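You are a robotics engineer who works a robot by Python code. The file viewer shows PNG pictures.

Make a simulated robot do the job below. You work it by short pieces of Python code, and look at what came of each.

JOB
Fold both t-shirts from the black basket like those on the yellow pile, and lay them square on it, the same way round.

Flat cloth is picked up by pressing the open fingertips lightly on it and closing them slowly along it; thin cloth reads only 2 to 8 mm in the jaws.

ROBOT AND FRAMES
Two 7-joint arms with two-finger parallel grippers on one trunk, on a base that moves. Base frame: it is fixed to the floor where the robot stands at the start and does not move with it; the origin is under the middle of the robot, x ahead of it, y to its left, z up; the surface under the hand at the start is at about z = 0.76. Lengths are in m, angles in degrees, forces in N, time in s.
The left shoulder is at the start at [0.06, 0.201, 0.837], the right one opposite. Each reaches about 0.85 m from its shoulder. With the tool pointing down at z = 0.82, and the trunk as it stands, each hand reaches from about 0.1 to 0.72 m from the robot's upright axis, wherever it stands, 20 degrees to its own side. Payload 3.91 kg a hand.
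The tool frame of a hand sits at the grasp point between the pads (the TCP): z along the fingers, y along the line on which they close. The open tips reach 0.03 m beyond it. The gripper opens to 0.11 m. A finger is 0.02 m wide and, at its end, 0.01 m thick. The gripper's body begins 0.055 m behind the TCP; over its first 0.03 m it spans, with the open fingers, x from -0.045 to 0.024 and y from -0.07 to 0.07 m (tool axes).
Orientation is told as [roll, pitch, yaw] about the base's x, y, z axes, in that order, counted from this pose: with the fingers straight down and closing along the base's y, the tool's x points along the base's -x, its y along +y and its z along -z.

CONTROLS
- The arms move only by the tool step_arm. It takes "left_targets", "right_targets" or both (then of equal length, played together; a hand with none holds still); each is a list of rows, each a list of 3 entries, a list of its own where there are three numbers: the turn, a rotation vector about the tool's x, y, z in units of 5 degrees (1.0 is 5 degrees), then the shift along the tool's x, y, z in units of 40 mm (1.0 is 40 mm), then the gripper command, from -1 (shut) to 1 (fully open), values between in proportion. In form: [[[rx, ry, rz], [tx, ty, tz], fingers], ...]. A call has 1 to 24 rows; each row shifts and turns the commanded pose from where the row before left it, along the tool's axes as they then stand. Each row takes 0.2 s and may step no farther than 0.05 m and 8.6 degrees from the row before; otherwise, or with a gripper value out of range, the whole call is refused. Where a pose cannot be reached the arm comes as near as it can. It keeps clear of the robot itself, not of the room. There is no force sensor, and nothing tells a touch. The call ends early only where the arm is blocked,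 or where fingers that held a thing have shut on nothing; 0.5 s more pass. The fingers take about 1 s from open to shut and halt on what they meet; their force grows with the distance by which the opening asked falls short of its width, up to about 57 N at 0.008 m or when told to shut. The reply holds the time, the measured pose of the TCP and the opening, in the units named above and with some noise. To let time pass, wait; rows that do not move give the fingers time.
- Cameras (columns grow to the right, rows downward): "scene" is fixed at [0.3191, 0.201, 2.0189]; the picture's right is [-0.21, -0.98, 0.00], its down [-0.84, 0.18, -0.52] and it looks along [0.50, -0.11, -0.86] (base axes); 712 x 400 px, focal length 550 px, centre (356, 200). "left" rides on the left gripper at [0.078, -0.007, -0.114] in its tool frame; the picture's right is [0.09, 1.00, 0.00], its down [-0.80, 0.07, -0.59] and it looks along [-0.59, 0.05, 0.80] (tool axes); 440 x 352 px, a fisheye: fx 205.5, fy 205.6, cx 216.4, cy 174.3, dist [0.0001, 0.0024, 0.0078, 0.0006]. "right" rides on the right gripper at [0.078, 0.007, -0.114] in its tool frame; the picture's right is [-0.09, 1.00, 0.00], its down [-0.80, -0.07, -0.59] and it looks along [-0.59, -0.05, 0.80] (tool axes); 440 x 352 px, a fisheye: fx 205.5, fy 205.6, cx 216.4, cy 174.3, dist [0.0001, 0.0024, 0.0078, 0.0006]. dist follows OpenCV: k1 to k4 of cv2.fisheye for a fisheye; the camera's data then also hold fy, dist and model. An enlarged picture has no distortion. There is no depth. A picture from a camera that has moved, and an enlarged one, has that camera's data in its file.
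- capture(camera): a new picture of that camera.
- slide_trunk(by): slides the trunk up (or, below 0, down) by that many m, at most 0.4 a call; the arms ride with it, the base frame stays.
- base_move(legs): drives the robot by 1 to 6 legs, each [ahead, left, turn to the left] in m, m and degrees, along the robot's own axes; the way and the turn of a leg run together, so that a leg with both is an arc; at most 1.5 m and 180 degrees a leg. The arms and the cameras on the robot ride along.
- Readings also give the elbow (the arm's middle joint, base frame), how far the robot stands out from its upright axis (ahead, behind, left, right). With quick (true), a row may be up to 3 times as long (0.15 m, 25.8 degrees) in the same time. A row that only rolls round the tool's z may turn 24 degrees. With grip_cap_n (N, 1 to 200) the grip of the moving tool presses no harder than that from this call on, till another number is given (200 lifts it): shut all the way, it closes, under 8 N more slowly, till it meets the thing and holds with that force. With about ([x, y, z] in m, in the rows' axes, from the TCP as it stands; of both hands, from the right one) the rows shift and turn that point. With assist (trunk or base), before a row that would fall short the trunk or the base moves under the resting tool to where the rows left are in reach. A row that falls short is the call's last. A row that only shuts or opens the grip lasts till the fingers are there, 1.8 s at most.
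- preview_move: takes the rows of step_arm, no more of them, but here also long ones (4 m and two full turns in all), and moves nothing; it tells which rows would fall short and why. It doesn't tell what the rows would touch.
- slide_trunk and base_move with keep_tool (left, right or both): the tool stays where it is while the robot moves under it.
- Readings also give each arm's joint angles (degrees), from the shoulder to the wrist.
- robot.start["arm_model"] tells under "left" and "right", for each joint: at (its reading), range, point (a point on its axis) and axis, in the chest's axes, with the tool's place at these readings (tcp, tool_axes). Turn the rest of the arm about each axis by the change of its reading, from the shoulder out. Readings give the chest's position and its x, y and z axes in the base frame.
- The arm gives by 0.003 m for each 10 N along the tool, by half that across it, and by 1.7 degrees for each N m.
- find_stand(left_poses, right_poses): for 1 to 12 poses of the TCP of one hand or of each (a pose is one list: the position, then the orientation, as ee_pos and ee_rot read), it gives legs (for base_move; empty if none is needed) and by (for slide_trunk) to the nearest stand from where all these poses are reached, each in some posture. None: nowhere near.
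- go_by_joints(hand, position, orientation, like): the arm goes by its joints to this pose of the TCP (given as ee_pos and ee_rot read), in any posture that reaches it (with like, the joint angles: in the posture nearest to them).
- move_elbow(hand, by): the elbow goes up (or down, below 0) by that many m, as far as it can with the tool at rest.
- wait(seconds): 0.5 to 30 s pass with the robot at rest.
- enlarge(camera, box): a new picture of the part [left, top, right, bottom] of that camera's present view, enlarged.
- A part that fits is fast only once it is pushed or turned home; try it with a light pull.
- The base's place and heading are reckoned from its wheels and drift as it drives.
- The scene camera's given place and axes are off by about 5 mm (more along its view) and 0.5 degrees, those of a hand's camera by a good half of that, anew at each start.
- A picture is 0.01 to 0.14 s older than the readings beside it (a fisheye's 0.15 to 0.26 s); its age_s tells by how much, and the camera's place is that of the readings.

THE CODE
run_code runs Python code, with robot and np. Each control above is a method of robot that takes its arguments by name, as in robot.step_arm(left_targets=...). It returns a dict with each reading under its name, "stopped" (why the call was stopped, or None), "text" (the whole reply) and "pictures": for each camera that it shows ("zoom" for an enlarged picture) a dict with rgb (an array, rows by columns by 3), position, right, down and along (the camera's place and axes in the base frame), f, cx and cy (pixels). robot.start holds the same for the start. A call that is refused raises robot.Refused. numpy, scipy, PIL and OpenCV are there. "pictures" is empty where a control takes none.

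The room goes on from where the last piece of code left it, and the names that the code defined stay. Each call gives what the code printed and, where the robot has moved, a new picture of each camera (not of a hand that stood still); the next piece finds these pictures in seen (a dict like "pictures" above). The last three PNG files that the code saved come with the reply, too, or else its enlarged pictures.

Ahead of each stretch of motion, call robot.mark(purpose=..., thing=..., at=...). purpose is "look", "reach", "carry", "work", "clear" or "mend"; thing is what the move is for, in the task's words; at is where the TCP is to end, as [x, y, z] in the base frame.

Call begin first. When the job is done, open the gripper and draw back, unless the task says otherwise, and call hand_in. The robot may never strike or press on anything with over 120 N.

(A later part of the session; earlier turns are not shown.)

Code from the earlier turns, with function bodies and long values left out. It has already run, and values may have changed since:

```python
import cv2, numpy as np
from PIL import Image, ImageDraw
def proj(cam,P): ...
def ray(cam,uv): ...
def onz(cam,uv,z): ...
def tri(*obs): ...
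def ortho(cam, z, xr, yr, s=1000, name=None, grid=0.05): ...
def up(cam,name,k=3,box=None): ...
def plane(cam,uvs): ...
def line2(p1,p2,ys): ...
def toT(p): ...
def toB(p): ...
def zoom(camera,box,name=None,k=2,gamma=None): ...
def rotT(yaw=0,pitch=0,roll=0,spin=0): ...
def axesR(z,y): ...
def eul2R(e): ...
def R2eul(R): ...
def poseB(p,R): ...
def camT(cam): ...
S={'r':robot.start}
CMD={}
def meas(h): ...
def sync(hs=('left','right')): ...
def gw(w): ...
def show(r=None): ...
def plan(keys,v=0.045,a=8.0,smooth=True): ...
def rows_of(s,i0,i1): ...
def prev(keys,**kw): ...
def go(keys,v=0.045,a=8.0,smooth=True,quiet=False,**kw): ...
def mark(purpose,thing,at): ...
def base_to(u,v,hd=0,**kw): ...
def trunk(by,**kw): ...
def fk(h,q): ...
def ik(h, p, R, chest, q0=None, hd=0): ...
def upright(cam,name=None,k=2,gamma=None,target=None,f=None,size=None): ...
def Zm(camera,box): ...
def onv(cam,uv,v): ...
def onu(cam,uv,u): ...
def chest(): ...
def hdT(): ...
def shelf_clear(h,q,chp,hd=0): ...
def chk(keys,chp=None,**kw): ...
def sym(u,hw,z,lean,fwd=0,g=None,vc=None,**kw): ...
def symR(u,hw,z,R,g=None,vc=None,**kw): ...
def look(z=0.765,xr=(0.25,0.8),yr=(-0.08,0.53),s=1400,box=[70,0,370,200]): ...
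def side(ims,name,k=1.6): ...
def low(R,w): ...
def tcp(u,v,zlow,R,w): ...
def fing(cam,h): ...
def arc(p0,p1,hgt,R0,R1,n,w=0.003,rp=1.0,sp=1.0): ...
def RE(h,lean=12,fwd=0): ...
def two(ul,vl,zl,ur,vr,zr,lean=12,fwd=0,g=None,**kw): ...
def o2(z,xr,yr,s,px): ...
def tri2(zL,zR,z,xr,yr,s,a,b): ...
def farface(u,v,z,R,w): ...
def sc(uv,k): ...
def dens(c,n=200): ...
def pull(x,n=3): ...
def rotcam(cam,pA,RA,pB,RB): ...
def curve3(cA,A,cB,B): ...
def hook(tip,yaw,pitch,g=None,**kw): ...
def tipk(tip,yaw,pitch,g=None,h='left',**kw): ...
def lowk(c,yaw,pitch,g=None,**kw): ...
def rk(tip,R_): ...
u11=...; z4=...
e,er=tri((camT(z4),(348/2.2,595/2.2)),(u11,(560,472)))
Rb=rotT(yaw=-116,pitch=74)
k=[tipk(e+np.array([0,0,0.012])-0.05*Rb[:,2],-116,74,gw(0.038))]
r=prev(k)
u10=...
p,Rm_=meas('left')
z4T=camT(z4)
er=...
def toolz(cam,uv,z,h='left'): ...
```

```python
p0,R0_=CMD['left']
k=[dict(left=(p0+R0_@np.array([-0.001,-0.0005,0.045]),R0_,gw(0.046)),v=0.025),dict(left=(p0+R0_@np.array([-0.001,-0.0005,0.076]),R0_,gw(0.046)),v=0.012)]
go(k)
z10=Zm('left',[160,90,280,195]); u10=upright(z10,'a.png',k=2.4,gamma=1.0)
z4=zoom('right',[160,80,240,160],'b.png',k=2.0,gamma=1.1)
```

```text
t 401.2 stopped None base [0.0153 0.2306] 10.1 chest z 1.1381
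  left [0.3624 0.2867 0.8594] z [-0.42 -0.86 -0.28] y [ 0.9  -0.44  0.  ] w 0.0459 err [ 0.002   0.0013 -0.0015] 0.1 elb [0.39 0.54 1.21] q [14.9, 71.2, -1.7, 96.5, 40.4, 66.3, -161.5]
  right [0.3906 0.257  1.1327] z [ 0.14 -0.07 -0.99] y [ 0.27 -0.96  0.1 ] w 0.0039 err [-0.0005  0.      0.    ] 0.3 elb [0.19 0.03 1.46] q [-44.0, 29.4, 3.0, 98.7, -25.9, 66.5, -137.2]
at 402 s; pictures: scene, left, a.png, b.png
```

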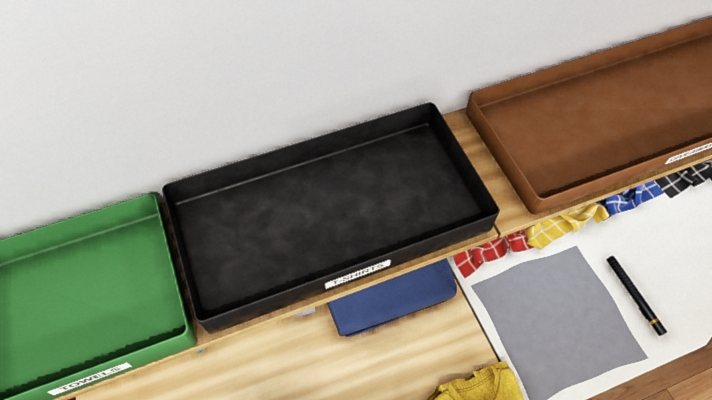

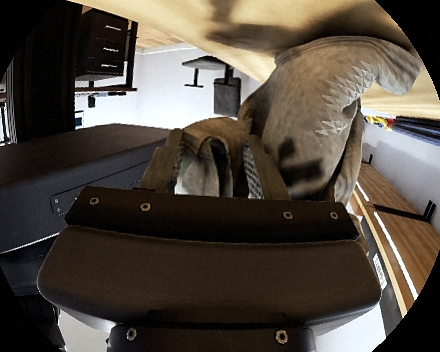

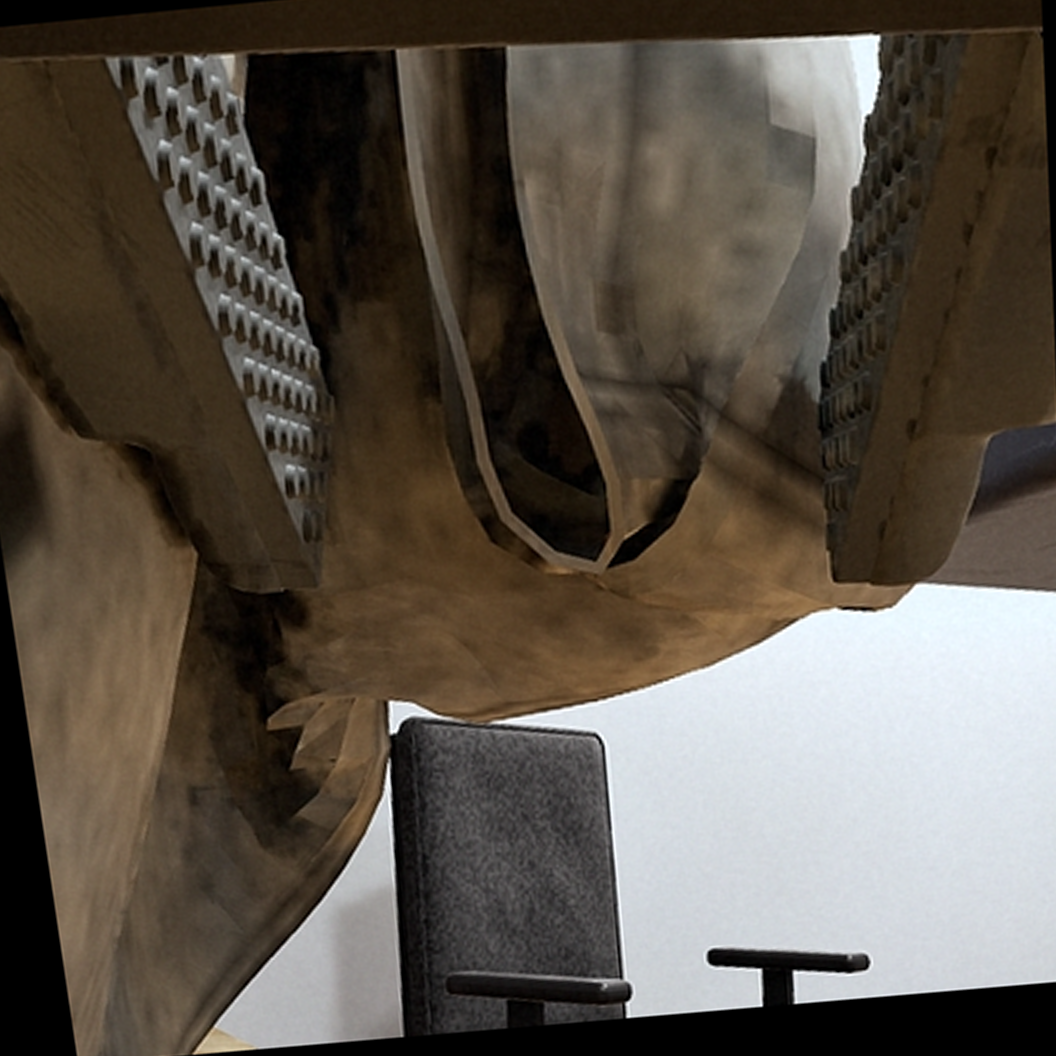

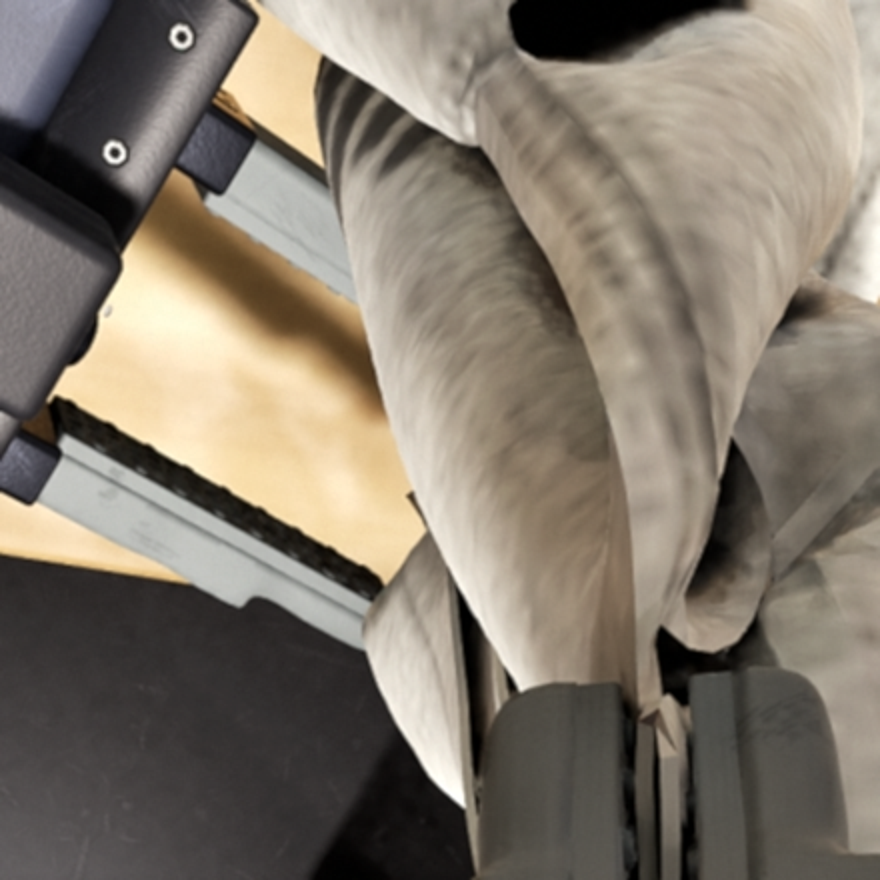

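```python
p,Rm_=meas('left'); z4T=camT(z4)
for b in[(600,570),(622,535),(500,510)]:
    q,er=tri((z4T,(410/2,495/2)),(u10,b)); print(Rm_.T@(q-p),er)
for zz_ in(-0.055,0.01,0.03):
    print(zz_,2*proj(z4T,p+Rm_@np.array([-0.01,-0.023,zz_])),2*proj(z4T,p+Rm_@np.array([-0.01,-0.036,zz_])))
```

```text
[ 0.0102 -0.0057  0.0314] [0.0014513969090957572, 0.0014513969090956724]
[ 0.0074 -0.0065  0.0301] [7.381955010949954e-05, 7.381955010948422e-05]
[ 0.0043 -0.0002  0.0283] [0.0054427495388168785, 0.005442749538816996]
-0.055 [-11.5874 378.7188] [-47.2039 440.3402]
0.01 [299.9748 551.6992] [264.2228 605.4014]
0.03 [383.9753 598.3366] [348.3186 649.9736]
at 402 s; pictures: none, as the robot has not moved
```

```python
p0,R0_=CMD['left']
k=[dict(left=(p0+R0_@np.array([0,-0.002,0.012]),R0_,gw(0.044)),n=2),dict(left=(p0+R0_@np.array([0,-0.002,0.02]),R0_,gw(0.022)),n=4)]
go(k)
z10=Zm('left',[160,90,280,195]); u10=upright(z10,'a.png',k=2.4,gamma=0.9)
z4=zoom('right',[160,80,240,160],'b.png',k=2.0,gamma=1.1)
```

```text
t 403.8 stopped None base [0.0153 0.2306] 10.1 chest z 1.1387
  left [0.3521 0.2704 0.8539] z [-0.42 -0.86 -0.27] y [ 0.9  -0.44 -0.  ] w 0.0208 err [ 0.0019  0.0015 -0.0015] 0.2 elb [0.39 0.55 1.2 ] q [16.7, 72.8, 2.4, 97.8, 38.6, 62.0, -160.4]
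  right [0.3905 0.2568 1.1327] z [ 0.14 -0.07 -0.99] y [ 0.27 -0.96  0.1 ] w 0.0039 err [-0.0006 -0.0002  0.    ] 0.3 elb [0.19 0.03 1.46] q [-44.0, 29.4, 3.0, 98.8, -25.9, 66.4, -137.2]
at 404 s; pictures: scene, left, a.png, b.png
```

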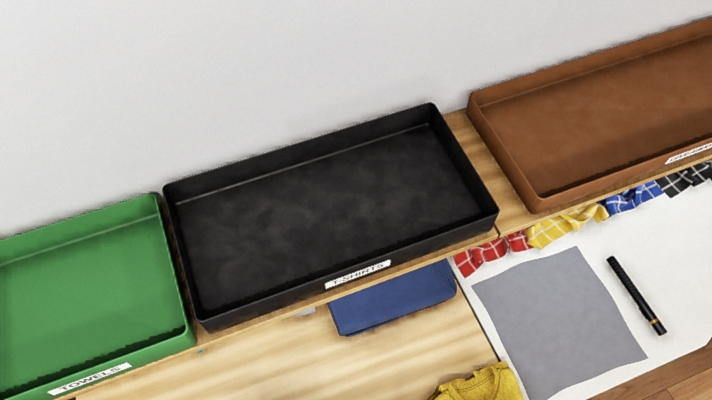

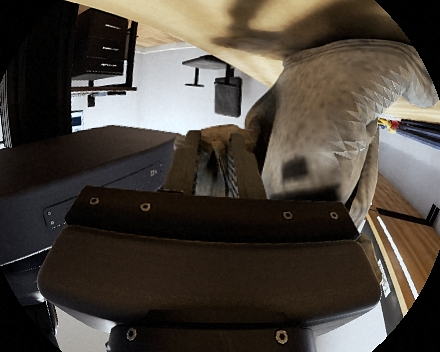

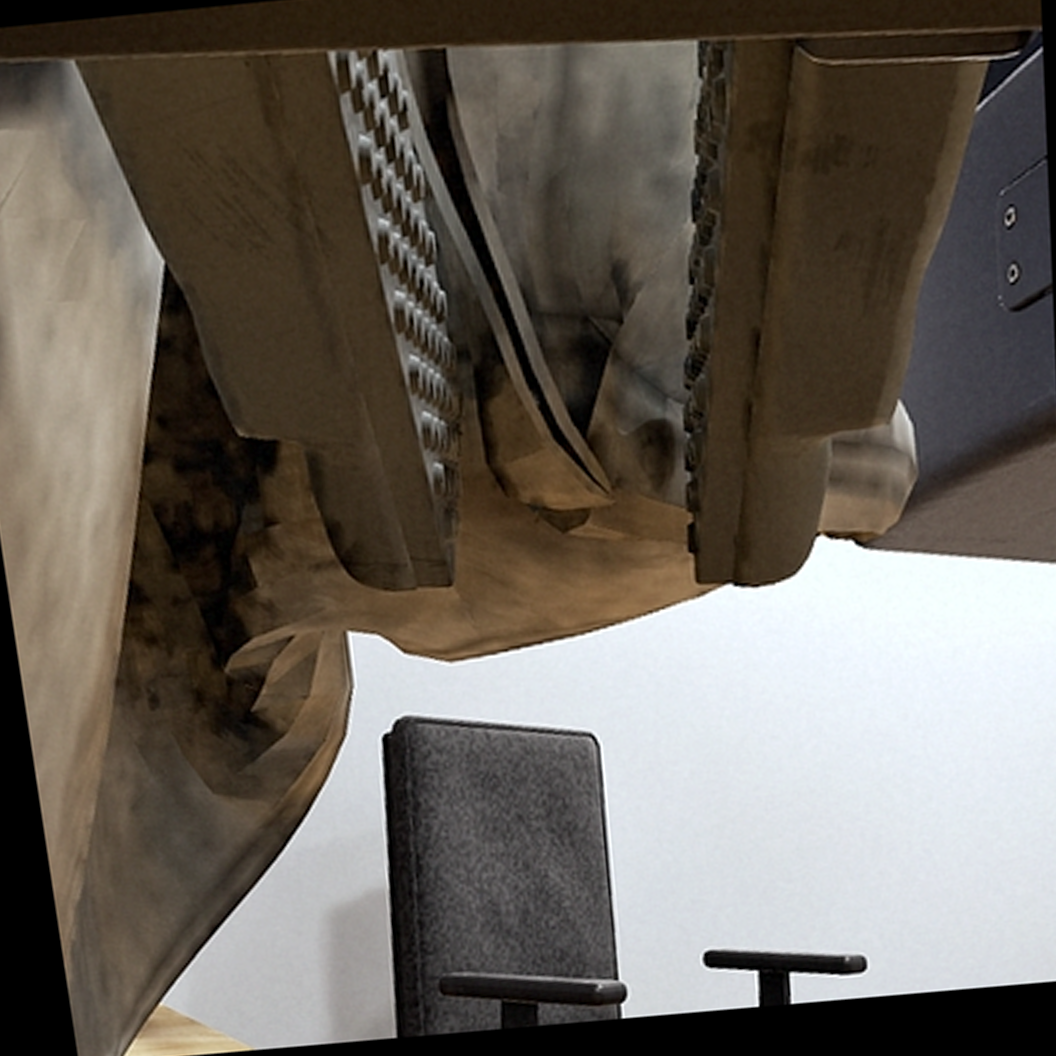

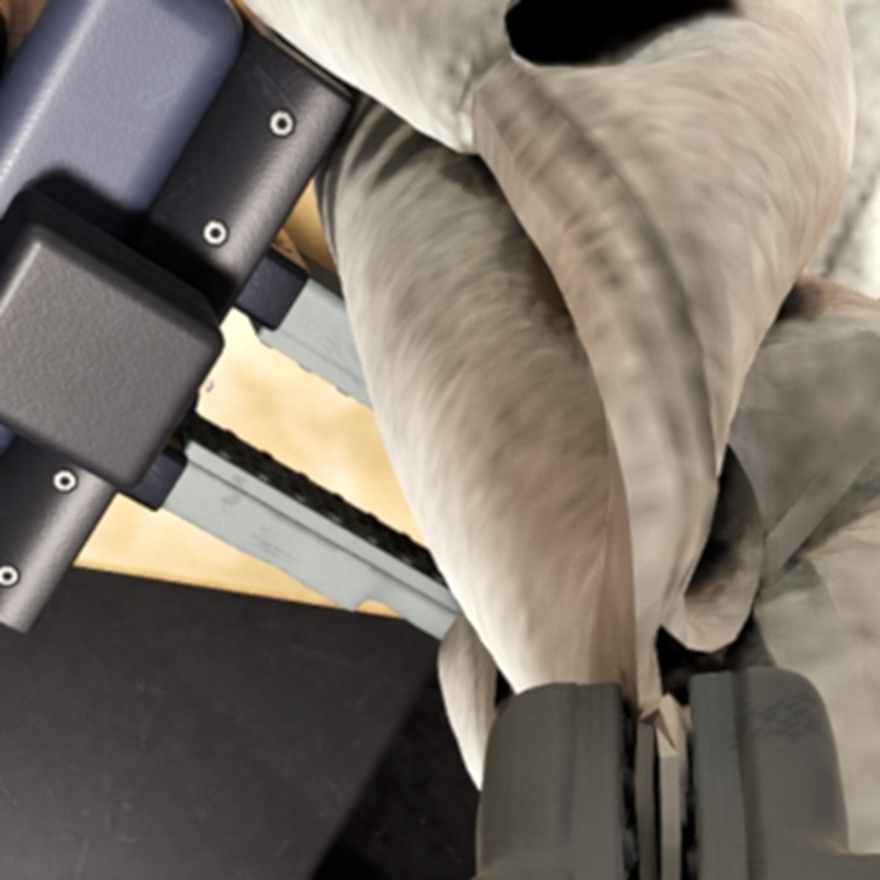

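```python
p0,R0_=CMD['left']
go([dict(left=(p0+R0_@np.array([-0.001,0,0.004]),R0_,-1),n=4),dict(left=(None,None,-1),n=2)])
z10=Zm('left',[185,110,255,195]); u10=upright(z10,'a.png',k=2.4,gamma=0.7)
```

```text
t 405.4 stopped None base [0.0153 0.2306] 10.1 chest z 1.1387
  left [0.3507 0.2665 0.8538] z [-0.42 -0.86 -0.28] y [ 0.9  -0.44  0.  ] w 0.0026 err [ 0.0024  0.0013 -0.0015] 0.2 elb [0.39 0.55 1.2 ] q [16.4, 72.8, 2.7, 98.3, 38.8, 61.0, -160.5]
  right [0.3906 0.2568 1.1327] z [ 0.14 -0.07 -0.99] y [ 0.27 -0.96  0.1 ] w 0.0039 err [-0.0005 -0.0002  0.    ] 0.3 elb [0.19 0.03 1.46] q [-44.0, 29.4, 3.0, 98.8, -25.9, 66.4, -137.2]
at 405 s; pictures: scene, left, a.png
```

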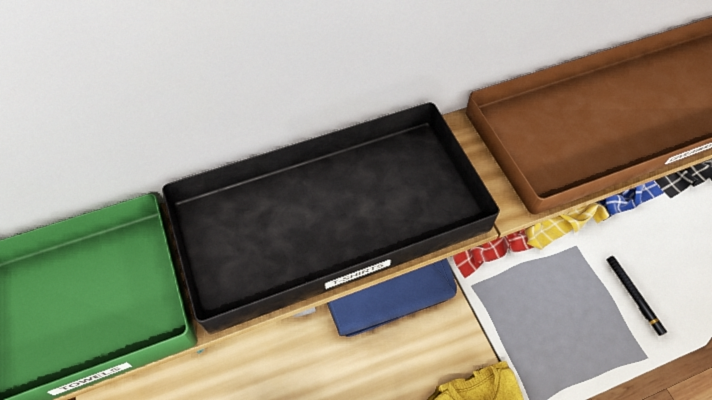

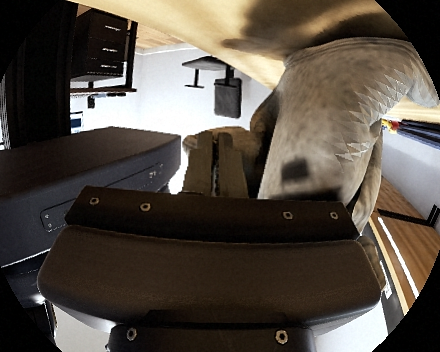

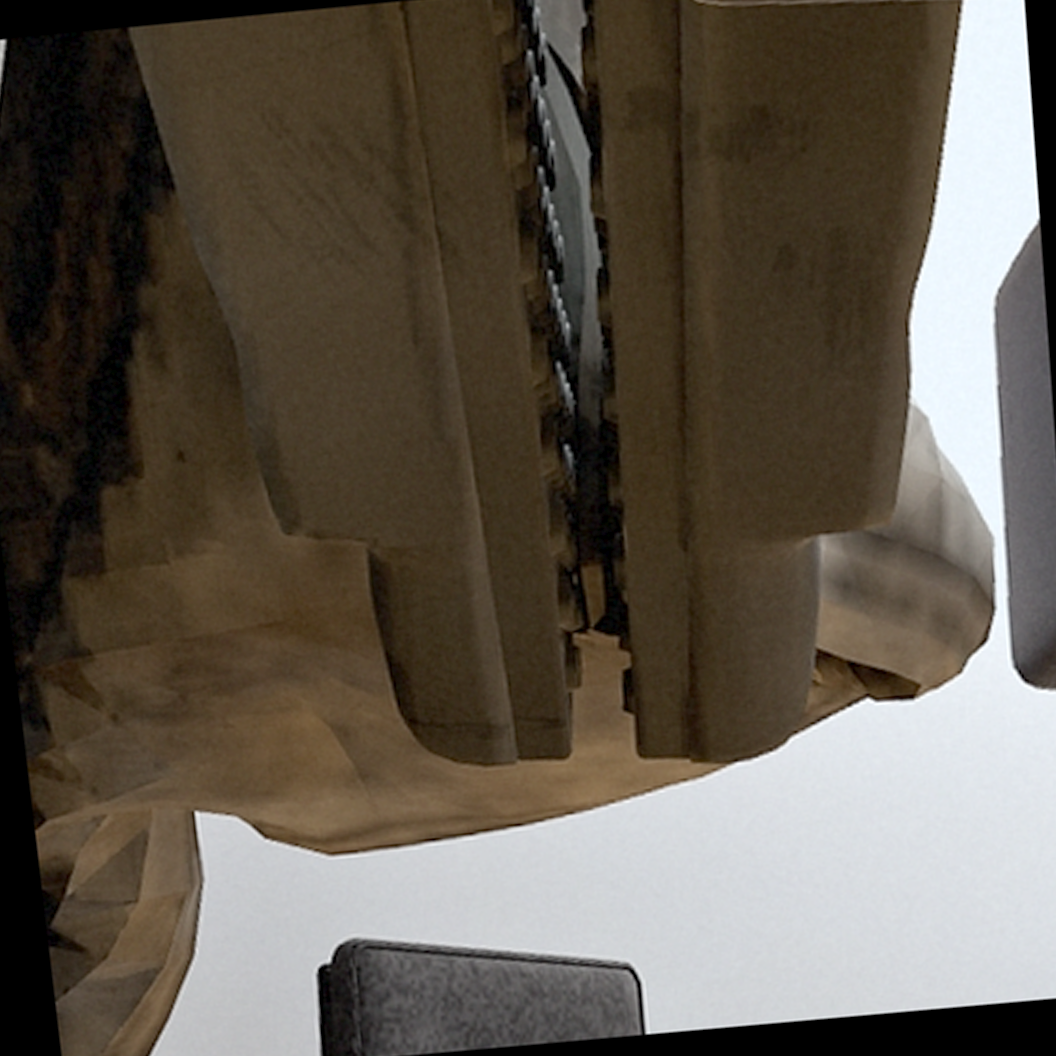

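```python
k=[{**tipk([0.36,0.31,0.915],-108,62),'right':rk([0.39,0.235,1.15],rotT(pitch=6,spin=170)),'v':0.03},
   {**tipk([0.37,0.365,1.07],-96,38),'right':rk([0.38,0.16,1.215],rotT(pitch=3,roll=6,spin=125))},
   sym(0.37,0.125,1.28,8)]
o=plan(k); print([round(float(np.linalg.norm(o['left'][0][i]+0.027*o['left'][1][i][:,2]-o['right'][0][i]-0.027*o['right'][1][i][:,2])),3) for i in range(len(o['left'][0]))])
r=prev(k); chk(k)
if 'every row' in r['text']:
    mark('work','white t-shirt',k[-1]['left'][0]); go(k,v=0.04)
    zl=Zm('left',[100,0,340,200]); Image.fromarray(zl['rgb']).resize((968,968),Image.BICUBIC).save('a.png')
    zr=Zm('right',[100,0,340,200]); Image.fromarray(zr['rgb']).resize((968,968),Image.BICUBIC).save('b.png')
```

```text
[0.265, 0.257, 0.252, 0.249, 0.247, 0.242, 0.238, 0.237, 0.239, 0.244, 0.248, 0.243, 0.237, 0.235, 0.237, 0.242]
15 rows: every row is in reach
left rows 15 shelf clear 0.269 ik err 0 0 q end [-22.   5.   8.  91. -11.  90. -59.] elb/wrist [[0.1, 0.53, 1.46], [0.37, 0.38, 1.48]]
right rows 15 shelf clear 0.298 ik err 0 0 q end [-40.   4. -13.  91. -10.  90. -62.] elb/wrist [[0.09, -0.07, 1.46], [0.37, 0.07, 1.48]]
t 409.4 stopped None base [0.0153 0.2306] 10.1 chest z 1.1382
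  left [0.372  0.348  1.2793] z [ 0.   -0.14 -0.99] y [ 1. -0.  0.] w 0.0025 err [ 0.002  -0.0006 -0.0007] 0.2 elb [0.1  0.53 1.46] q [-25.1, 4.9, 4.9, 90.9, -11.0, 90.3, -59.6]
  right [0.3691 0.0982 1.2801] z [ 0.    0.14 -0.99] y [-1. -0. -0.] w 0.0039 err [-0.0009 -0.0004  0.0001] 0.2 elb [ 0.09 -0.08  1.46] q [-40.6, 3.8, -12.8, 91.4, -9.9, 90.3, -62.0]
at 410 s; pictures: scene, right, left, a.png, b.png
```

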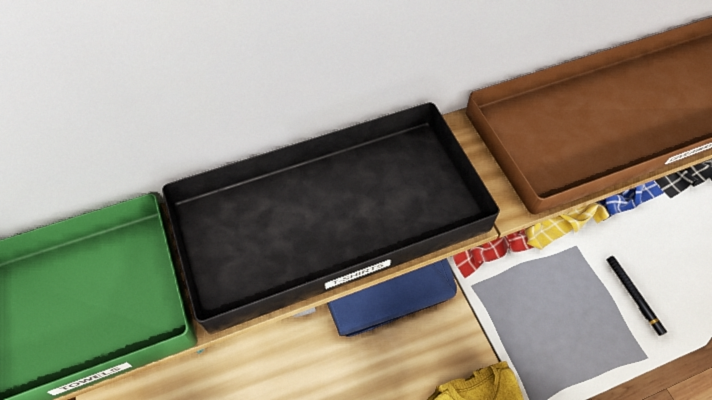

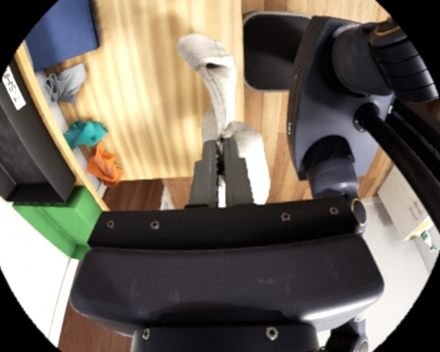

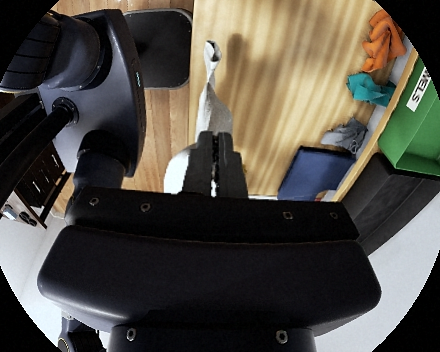

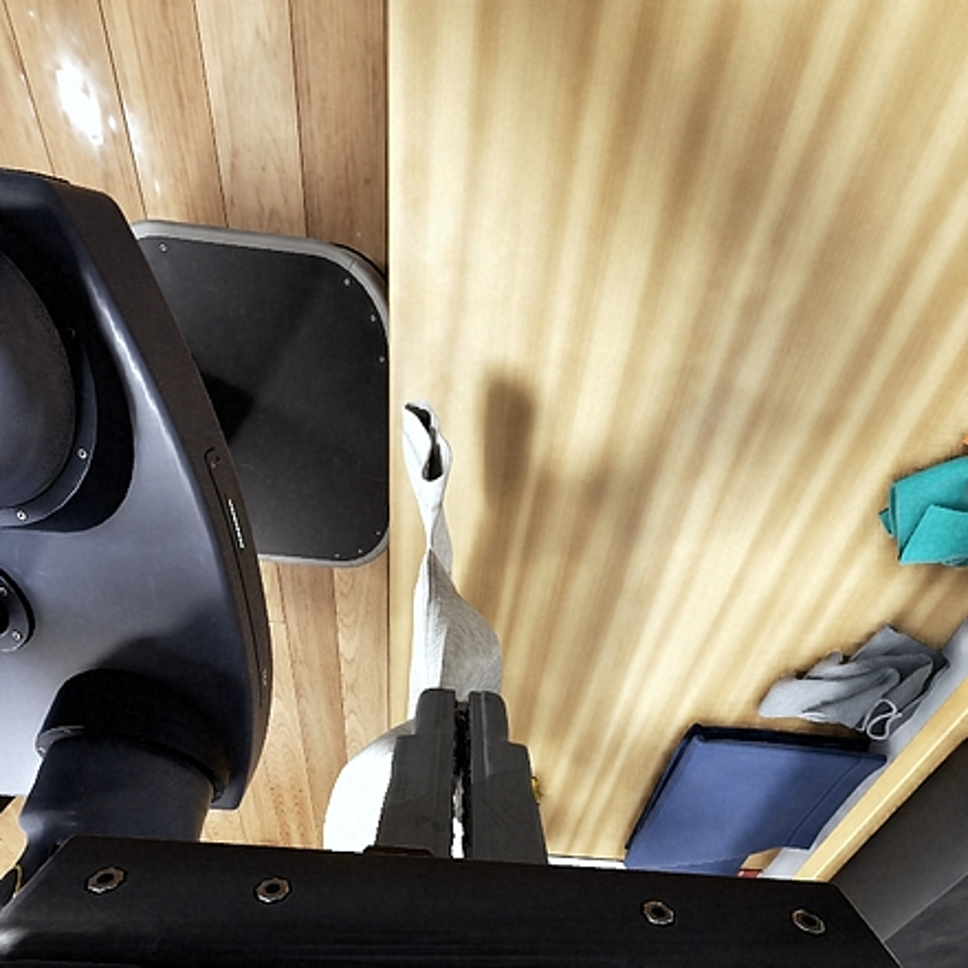

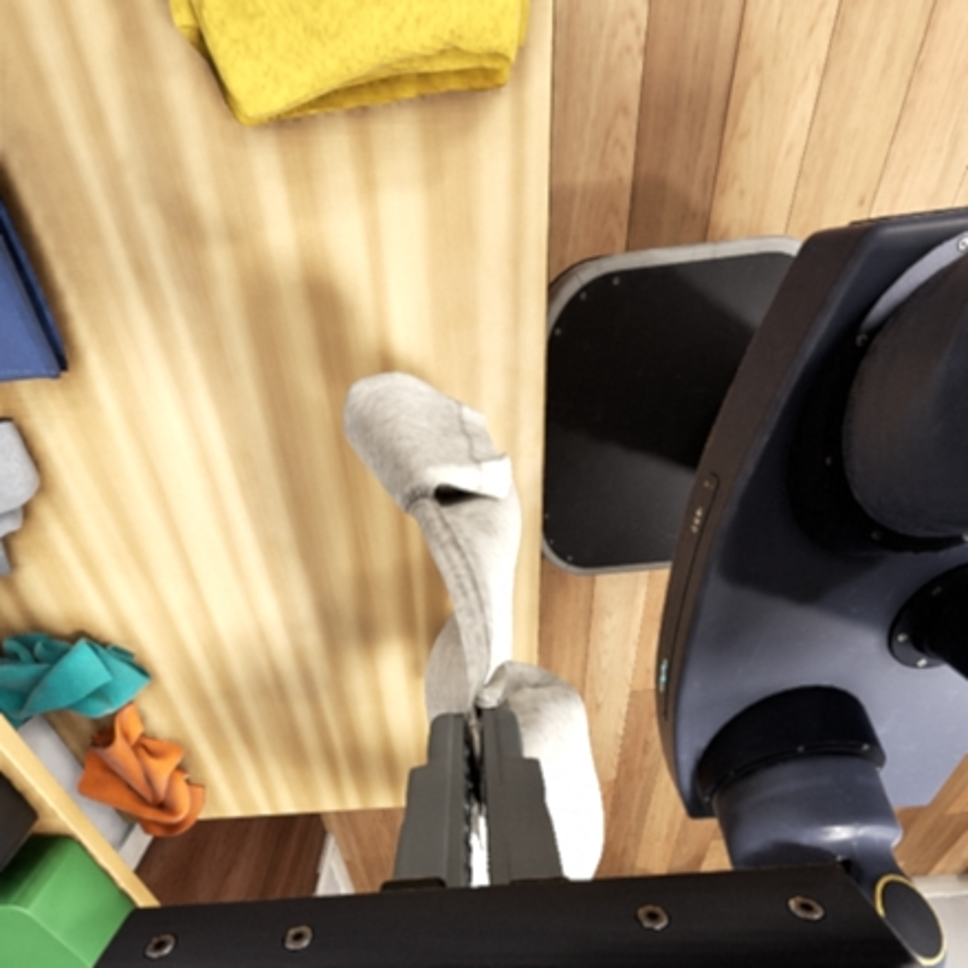

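```python
k=[sym(0.33,0.138,1.285,8),sym(0.268,0.141,1.28,10)]
r=prev(k)
if 'every row' in r['text']:
    mark('carry','white t-shirt',k[-1]['left'][0]); go(k,v=0.03)
    zl=Zm('left',[150,10,290,200]); Image.fromarray(zl['rgb']).resize((968,968),Image.BICUBIC).save('a.png')
    zr=Zm('right',[150,10,290,200]); Image.fromarray(zr['rgb']).resize((968,968),Image.BICUBIC).save('b.png')
```

```text
3 rows: every row is in reach
t 414.7 stopped None base [0.0153 0.2306] 10.1 chest z 1.1371
  left [0.2699 0.3651 1.2795] z [ 0.   -0.17 -0.99] y [ 1. -0.  0.] w 0.0025 err [ 0.0019  0.0005 -0.0005] 0.3 elb [0.01 0.57 1.44] q [-27.2, -12.1, 7.7, 105.1, -6.9, 92.6, -55.4]
  right [0.267  0.0821 1.2795] z [-0.    0.17 -0.98] y [-1. -0.  0.] w 0.0039 err [-0.001  -0.0005 -0.0005] 0.1 elb [ 0.02 -0.14  1.43] q [-47.2, -13.2, -9.0, 105.4, -9.9, 94.0, -51.8]
at 415 s; pictures: scene, right, left, a.png, b.png
```

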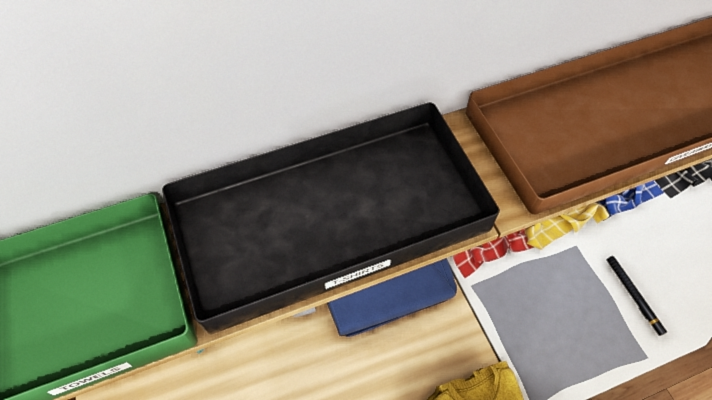

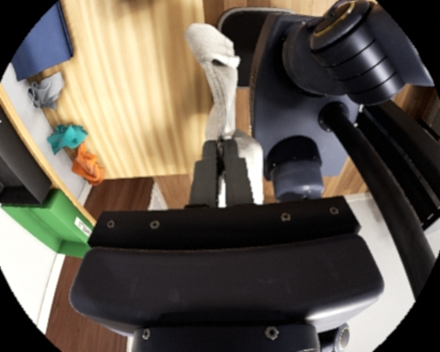

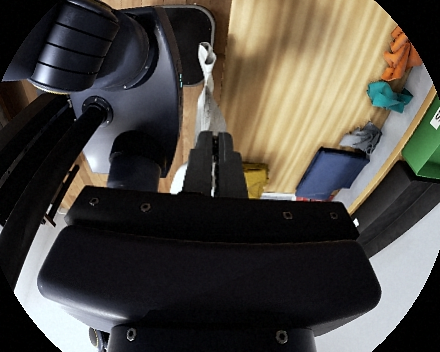

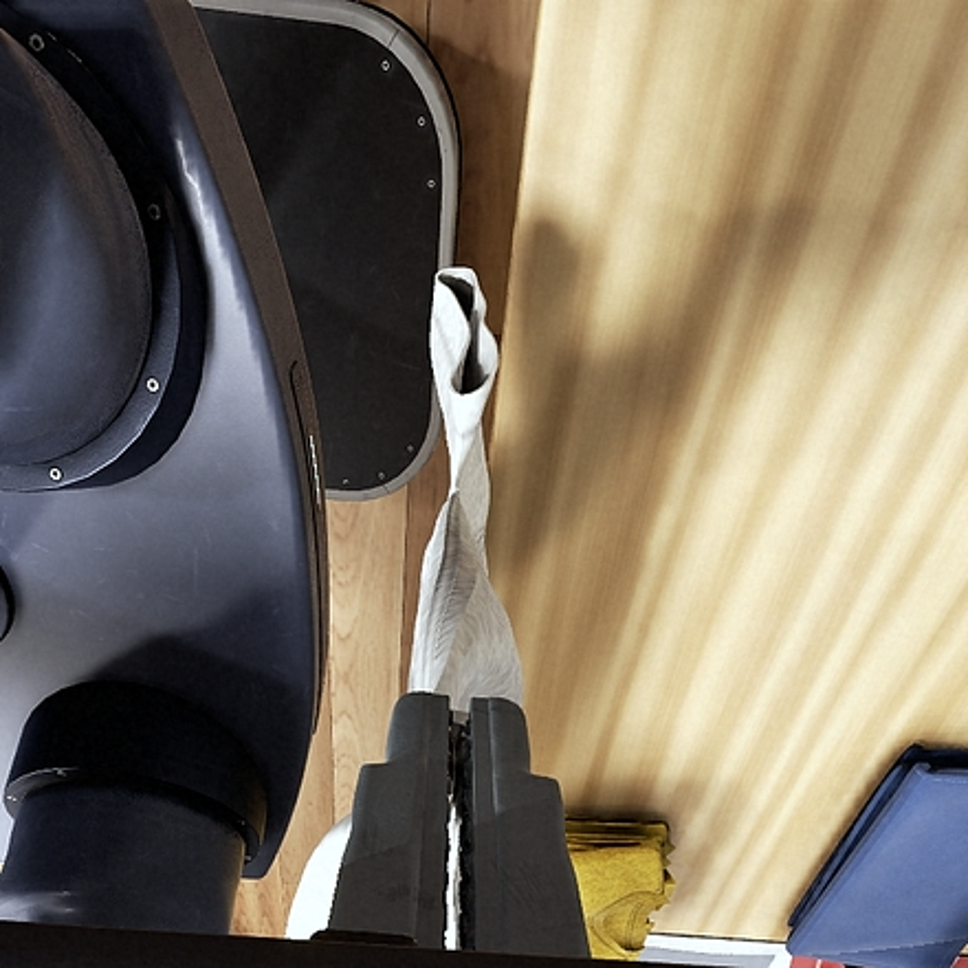

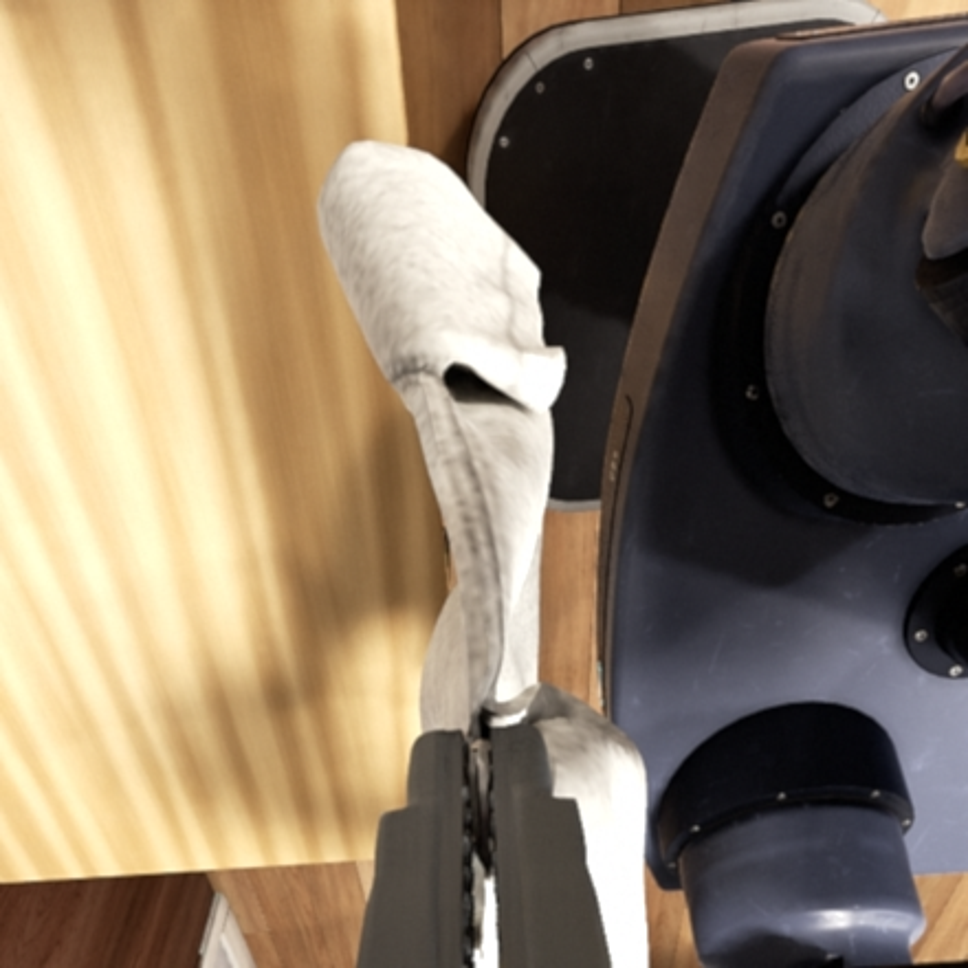

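```python
for z_ in(0.85,0.9,0.95): print(onz(zr,(320/2.2,200/2.2),z_),onz(zr,(560/2.2,380/2.2),z_),onz(zl,(455/2.2,270/2.2),z_))
z5=Zm('right',[175,15,250,110]); Image.fromarray(z5['rgb']).resize((880,880),Image.BICUBIC).save('a.png')
```

```text
[0.3298 0.0414 0.85  ] [0.2072 0.1341 0.85  ] [0.2597 0.371  0.85  ]
[0.3232 0.0361 0.9   ] [0.2122 0.12   0.9   ] [0.2599 0.3795 0.9   ]
[0.3166 0.0308 0.95  ] [0.2173 0.1059 0.95  ] [0.2602 0.388  0.95  ]
at 417 s; pictures: a.png
```

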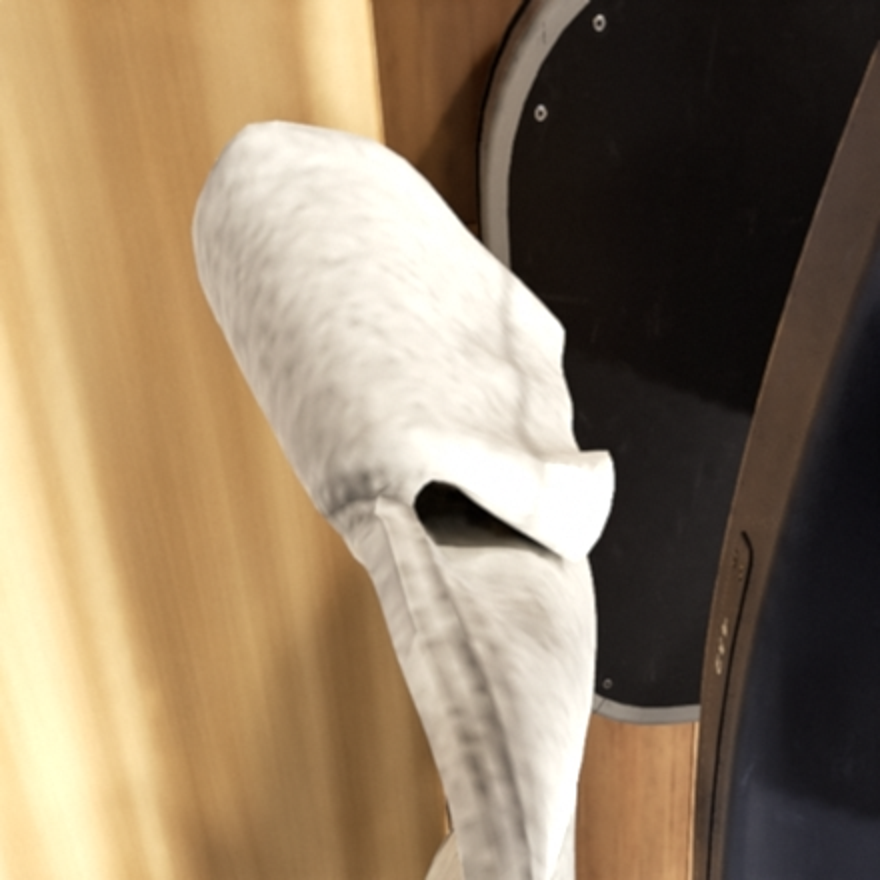

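```python
go([sym(0.246,0.147,1.28,12)],v=0.015)
trunk(-0.14); show()
k=[sym(0.41,0.149,1.08,16,0),sym(0.55,0.151,0.95,22,8),sym(0.63,0.152,0.85,26,15),sym(0.705,0.152,0.802,26,18,v=0.025)]
r=prev(k); chk(k)
zr=Zm('right',[150,10,290,200]); Image.fromarray(zr['rgb']).resize((880,880),Image.BICUBIC).save('b.png')
```

```text
t 417.9 stopped None base [0.0153 0.2306] 10.1 chest z 1.1371
  left [0.2466 0.371  1.2797] z [ 0.   -0.21 -0.98] y [1. 0. 0.] w 0.0025 err [ 0.0006  0.0004 -0.0003] 0.3 elb [-0.01  0.58  1.43] q [-27.5, -16.9, 7.5, 107.9, -4.7, 93.2, -55.4]
  right [0.2449 0.0762 1.2802] z [ 0.    0.21 -0.98] y [-1.  0. -0.] w 0.004 err [-0.0011 -0.0004  0.0002] 0.1 elb [ 0.   -0.16  1.41] q [-47.4, -17.7, -7.7, 107.9, -8.6, 94.8, -50.3]
t 420.1 stopped None base [0.0153 0.2306] 10.1 chest z 0.9973
  left [0.2472 0.3707 1.1403] z [ 0.   -0.21 -0.98] y [ 1. -0.  0.] w 0.0025 err [0. 0. 0.] 0.0 elb [-0.01  0.59  1.29] q [-29.6, -16.6, 6.0, 107.7, -5.1, 93.4, -54.8]
  right [0.2443 0.0761 1.1405] z [ 0.    0.21 -0.98] y [-1.  0. -0.] w 0.004 err [0. 0. 0.] 0.0 elb [ 0.   -0.16  1.27] q [-47.7, -17.7, -7.8, 107.9, -8.6, 94.9, -50.2]
16 rows: every row is in reach
left rows 16 shelf clear 0.102 ik err 0 0 q end [   5.   64.    1.   56.   10.   45. -107.] elb/wrist [[0.38, 0.5, 1.13], [0.65, 0.47, 0.98]]
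right rows 16 shelf clear 0.097 ik err 0 0 q end [   0.   64.  -10.   55.   23.   47. -115.] elb/wrist [[0.38, -0.03, 1.13], [0.65, -0.02, 0.98]]
at 421 s; pictures: scene, right, left, b.png
```

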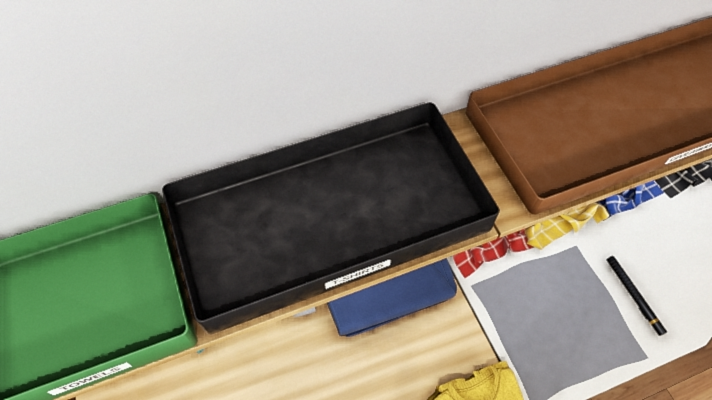

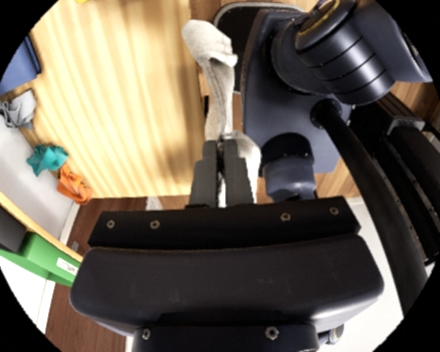

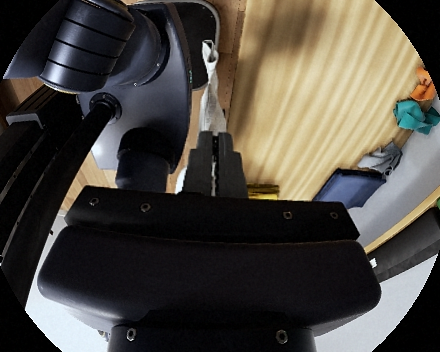

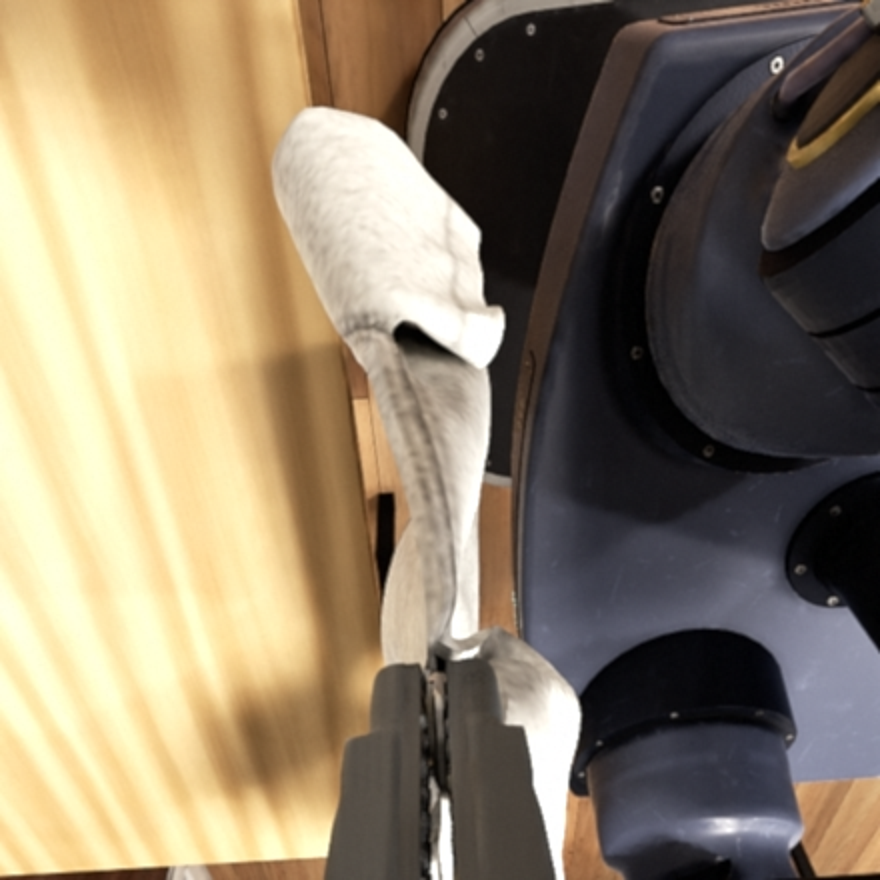

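```python
mark('carry','white t-shirt',k[-1]['left'][0]); go(k,v=0.04)
zl=Zm('left',[60,0,330,200]); Image.fromarray(zl['rgb']).resize((968,968),Image.BICUBIC).save('a.png')
zr=Zm('right',[110,0,400,200]); Image.fromarray(zr['rgb']).resize((968,968),Image.BICUBIC).save('b.png')
zs2=zoom('scene',[130,290,400,400],'c.png',k=2,gamma=1.8)
```

```text
t 424.7 stopped None base [0.0153 0.2306] 10.1 chest z 0.997
  left [0.7042 0.3748 0.7995] z [ 0.27 -0.44 -0.86] y [ 0.95 -0.    0.3 ] w 0.0025 err [-0.0008 -0.0008 -0.0025] 0.5 elb [0.38 0.5  1.13] q [4.1, 63.4, -0.1, 56.9, 11.5, 44.8, -108.4]
  right [0.706  0.072  0.8012] z [ 0.27  0.44 -0.85] y [-0.95 -0.   -0.31] w 0.0039 err [ 0.001   0.0004 -0.0008] 0.2 elb [ 0.38 -0.02  1.14] q [-1.4, 64.2, -13.8, 56.0, 27.7, 47.7, -116.9]
at 425 s; pictures: scene, right, left, a.png, b.png, c.png
```

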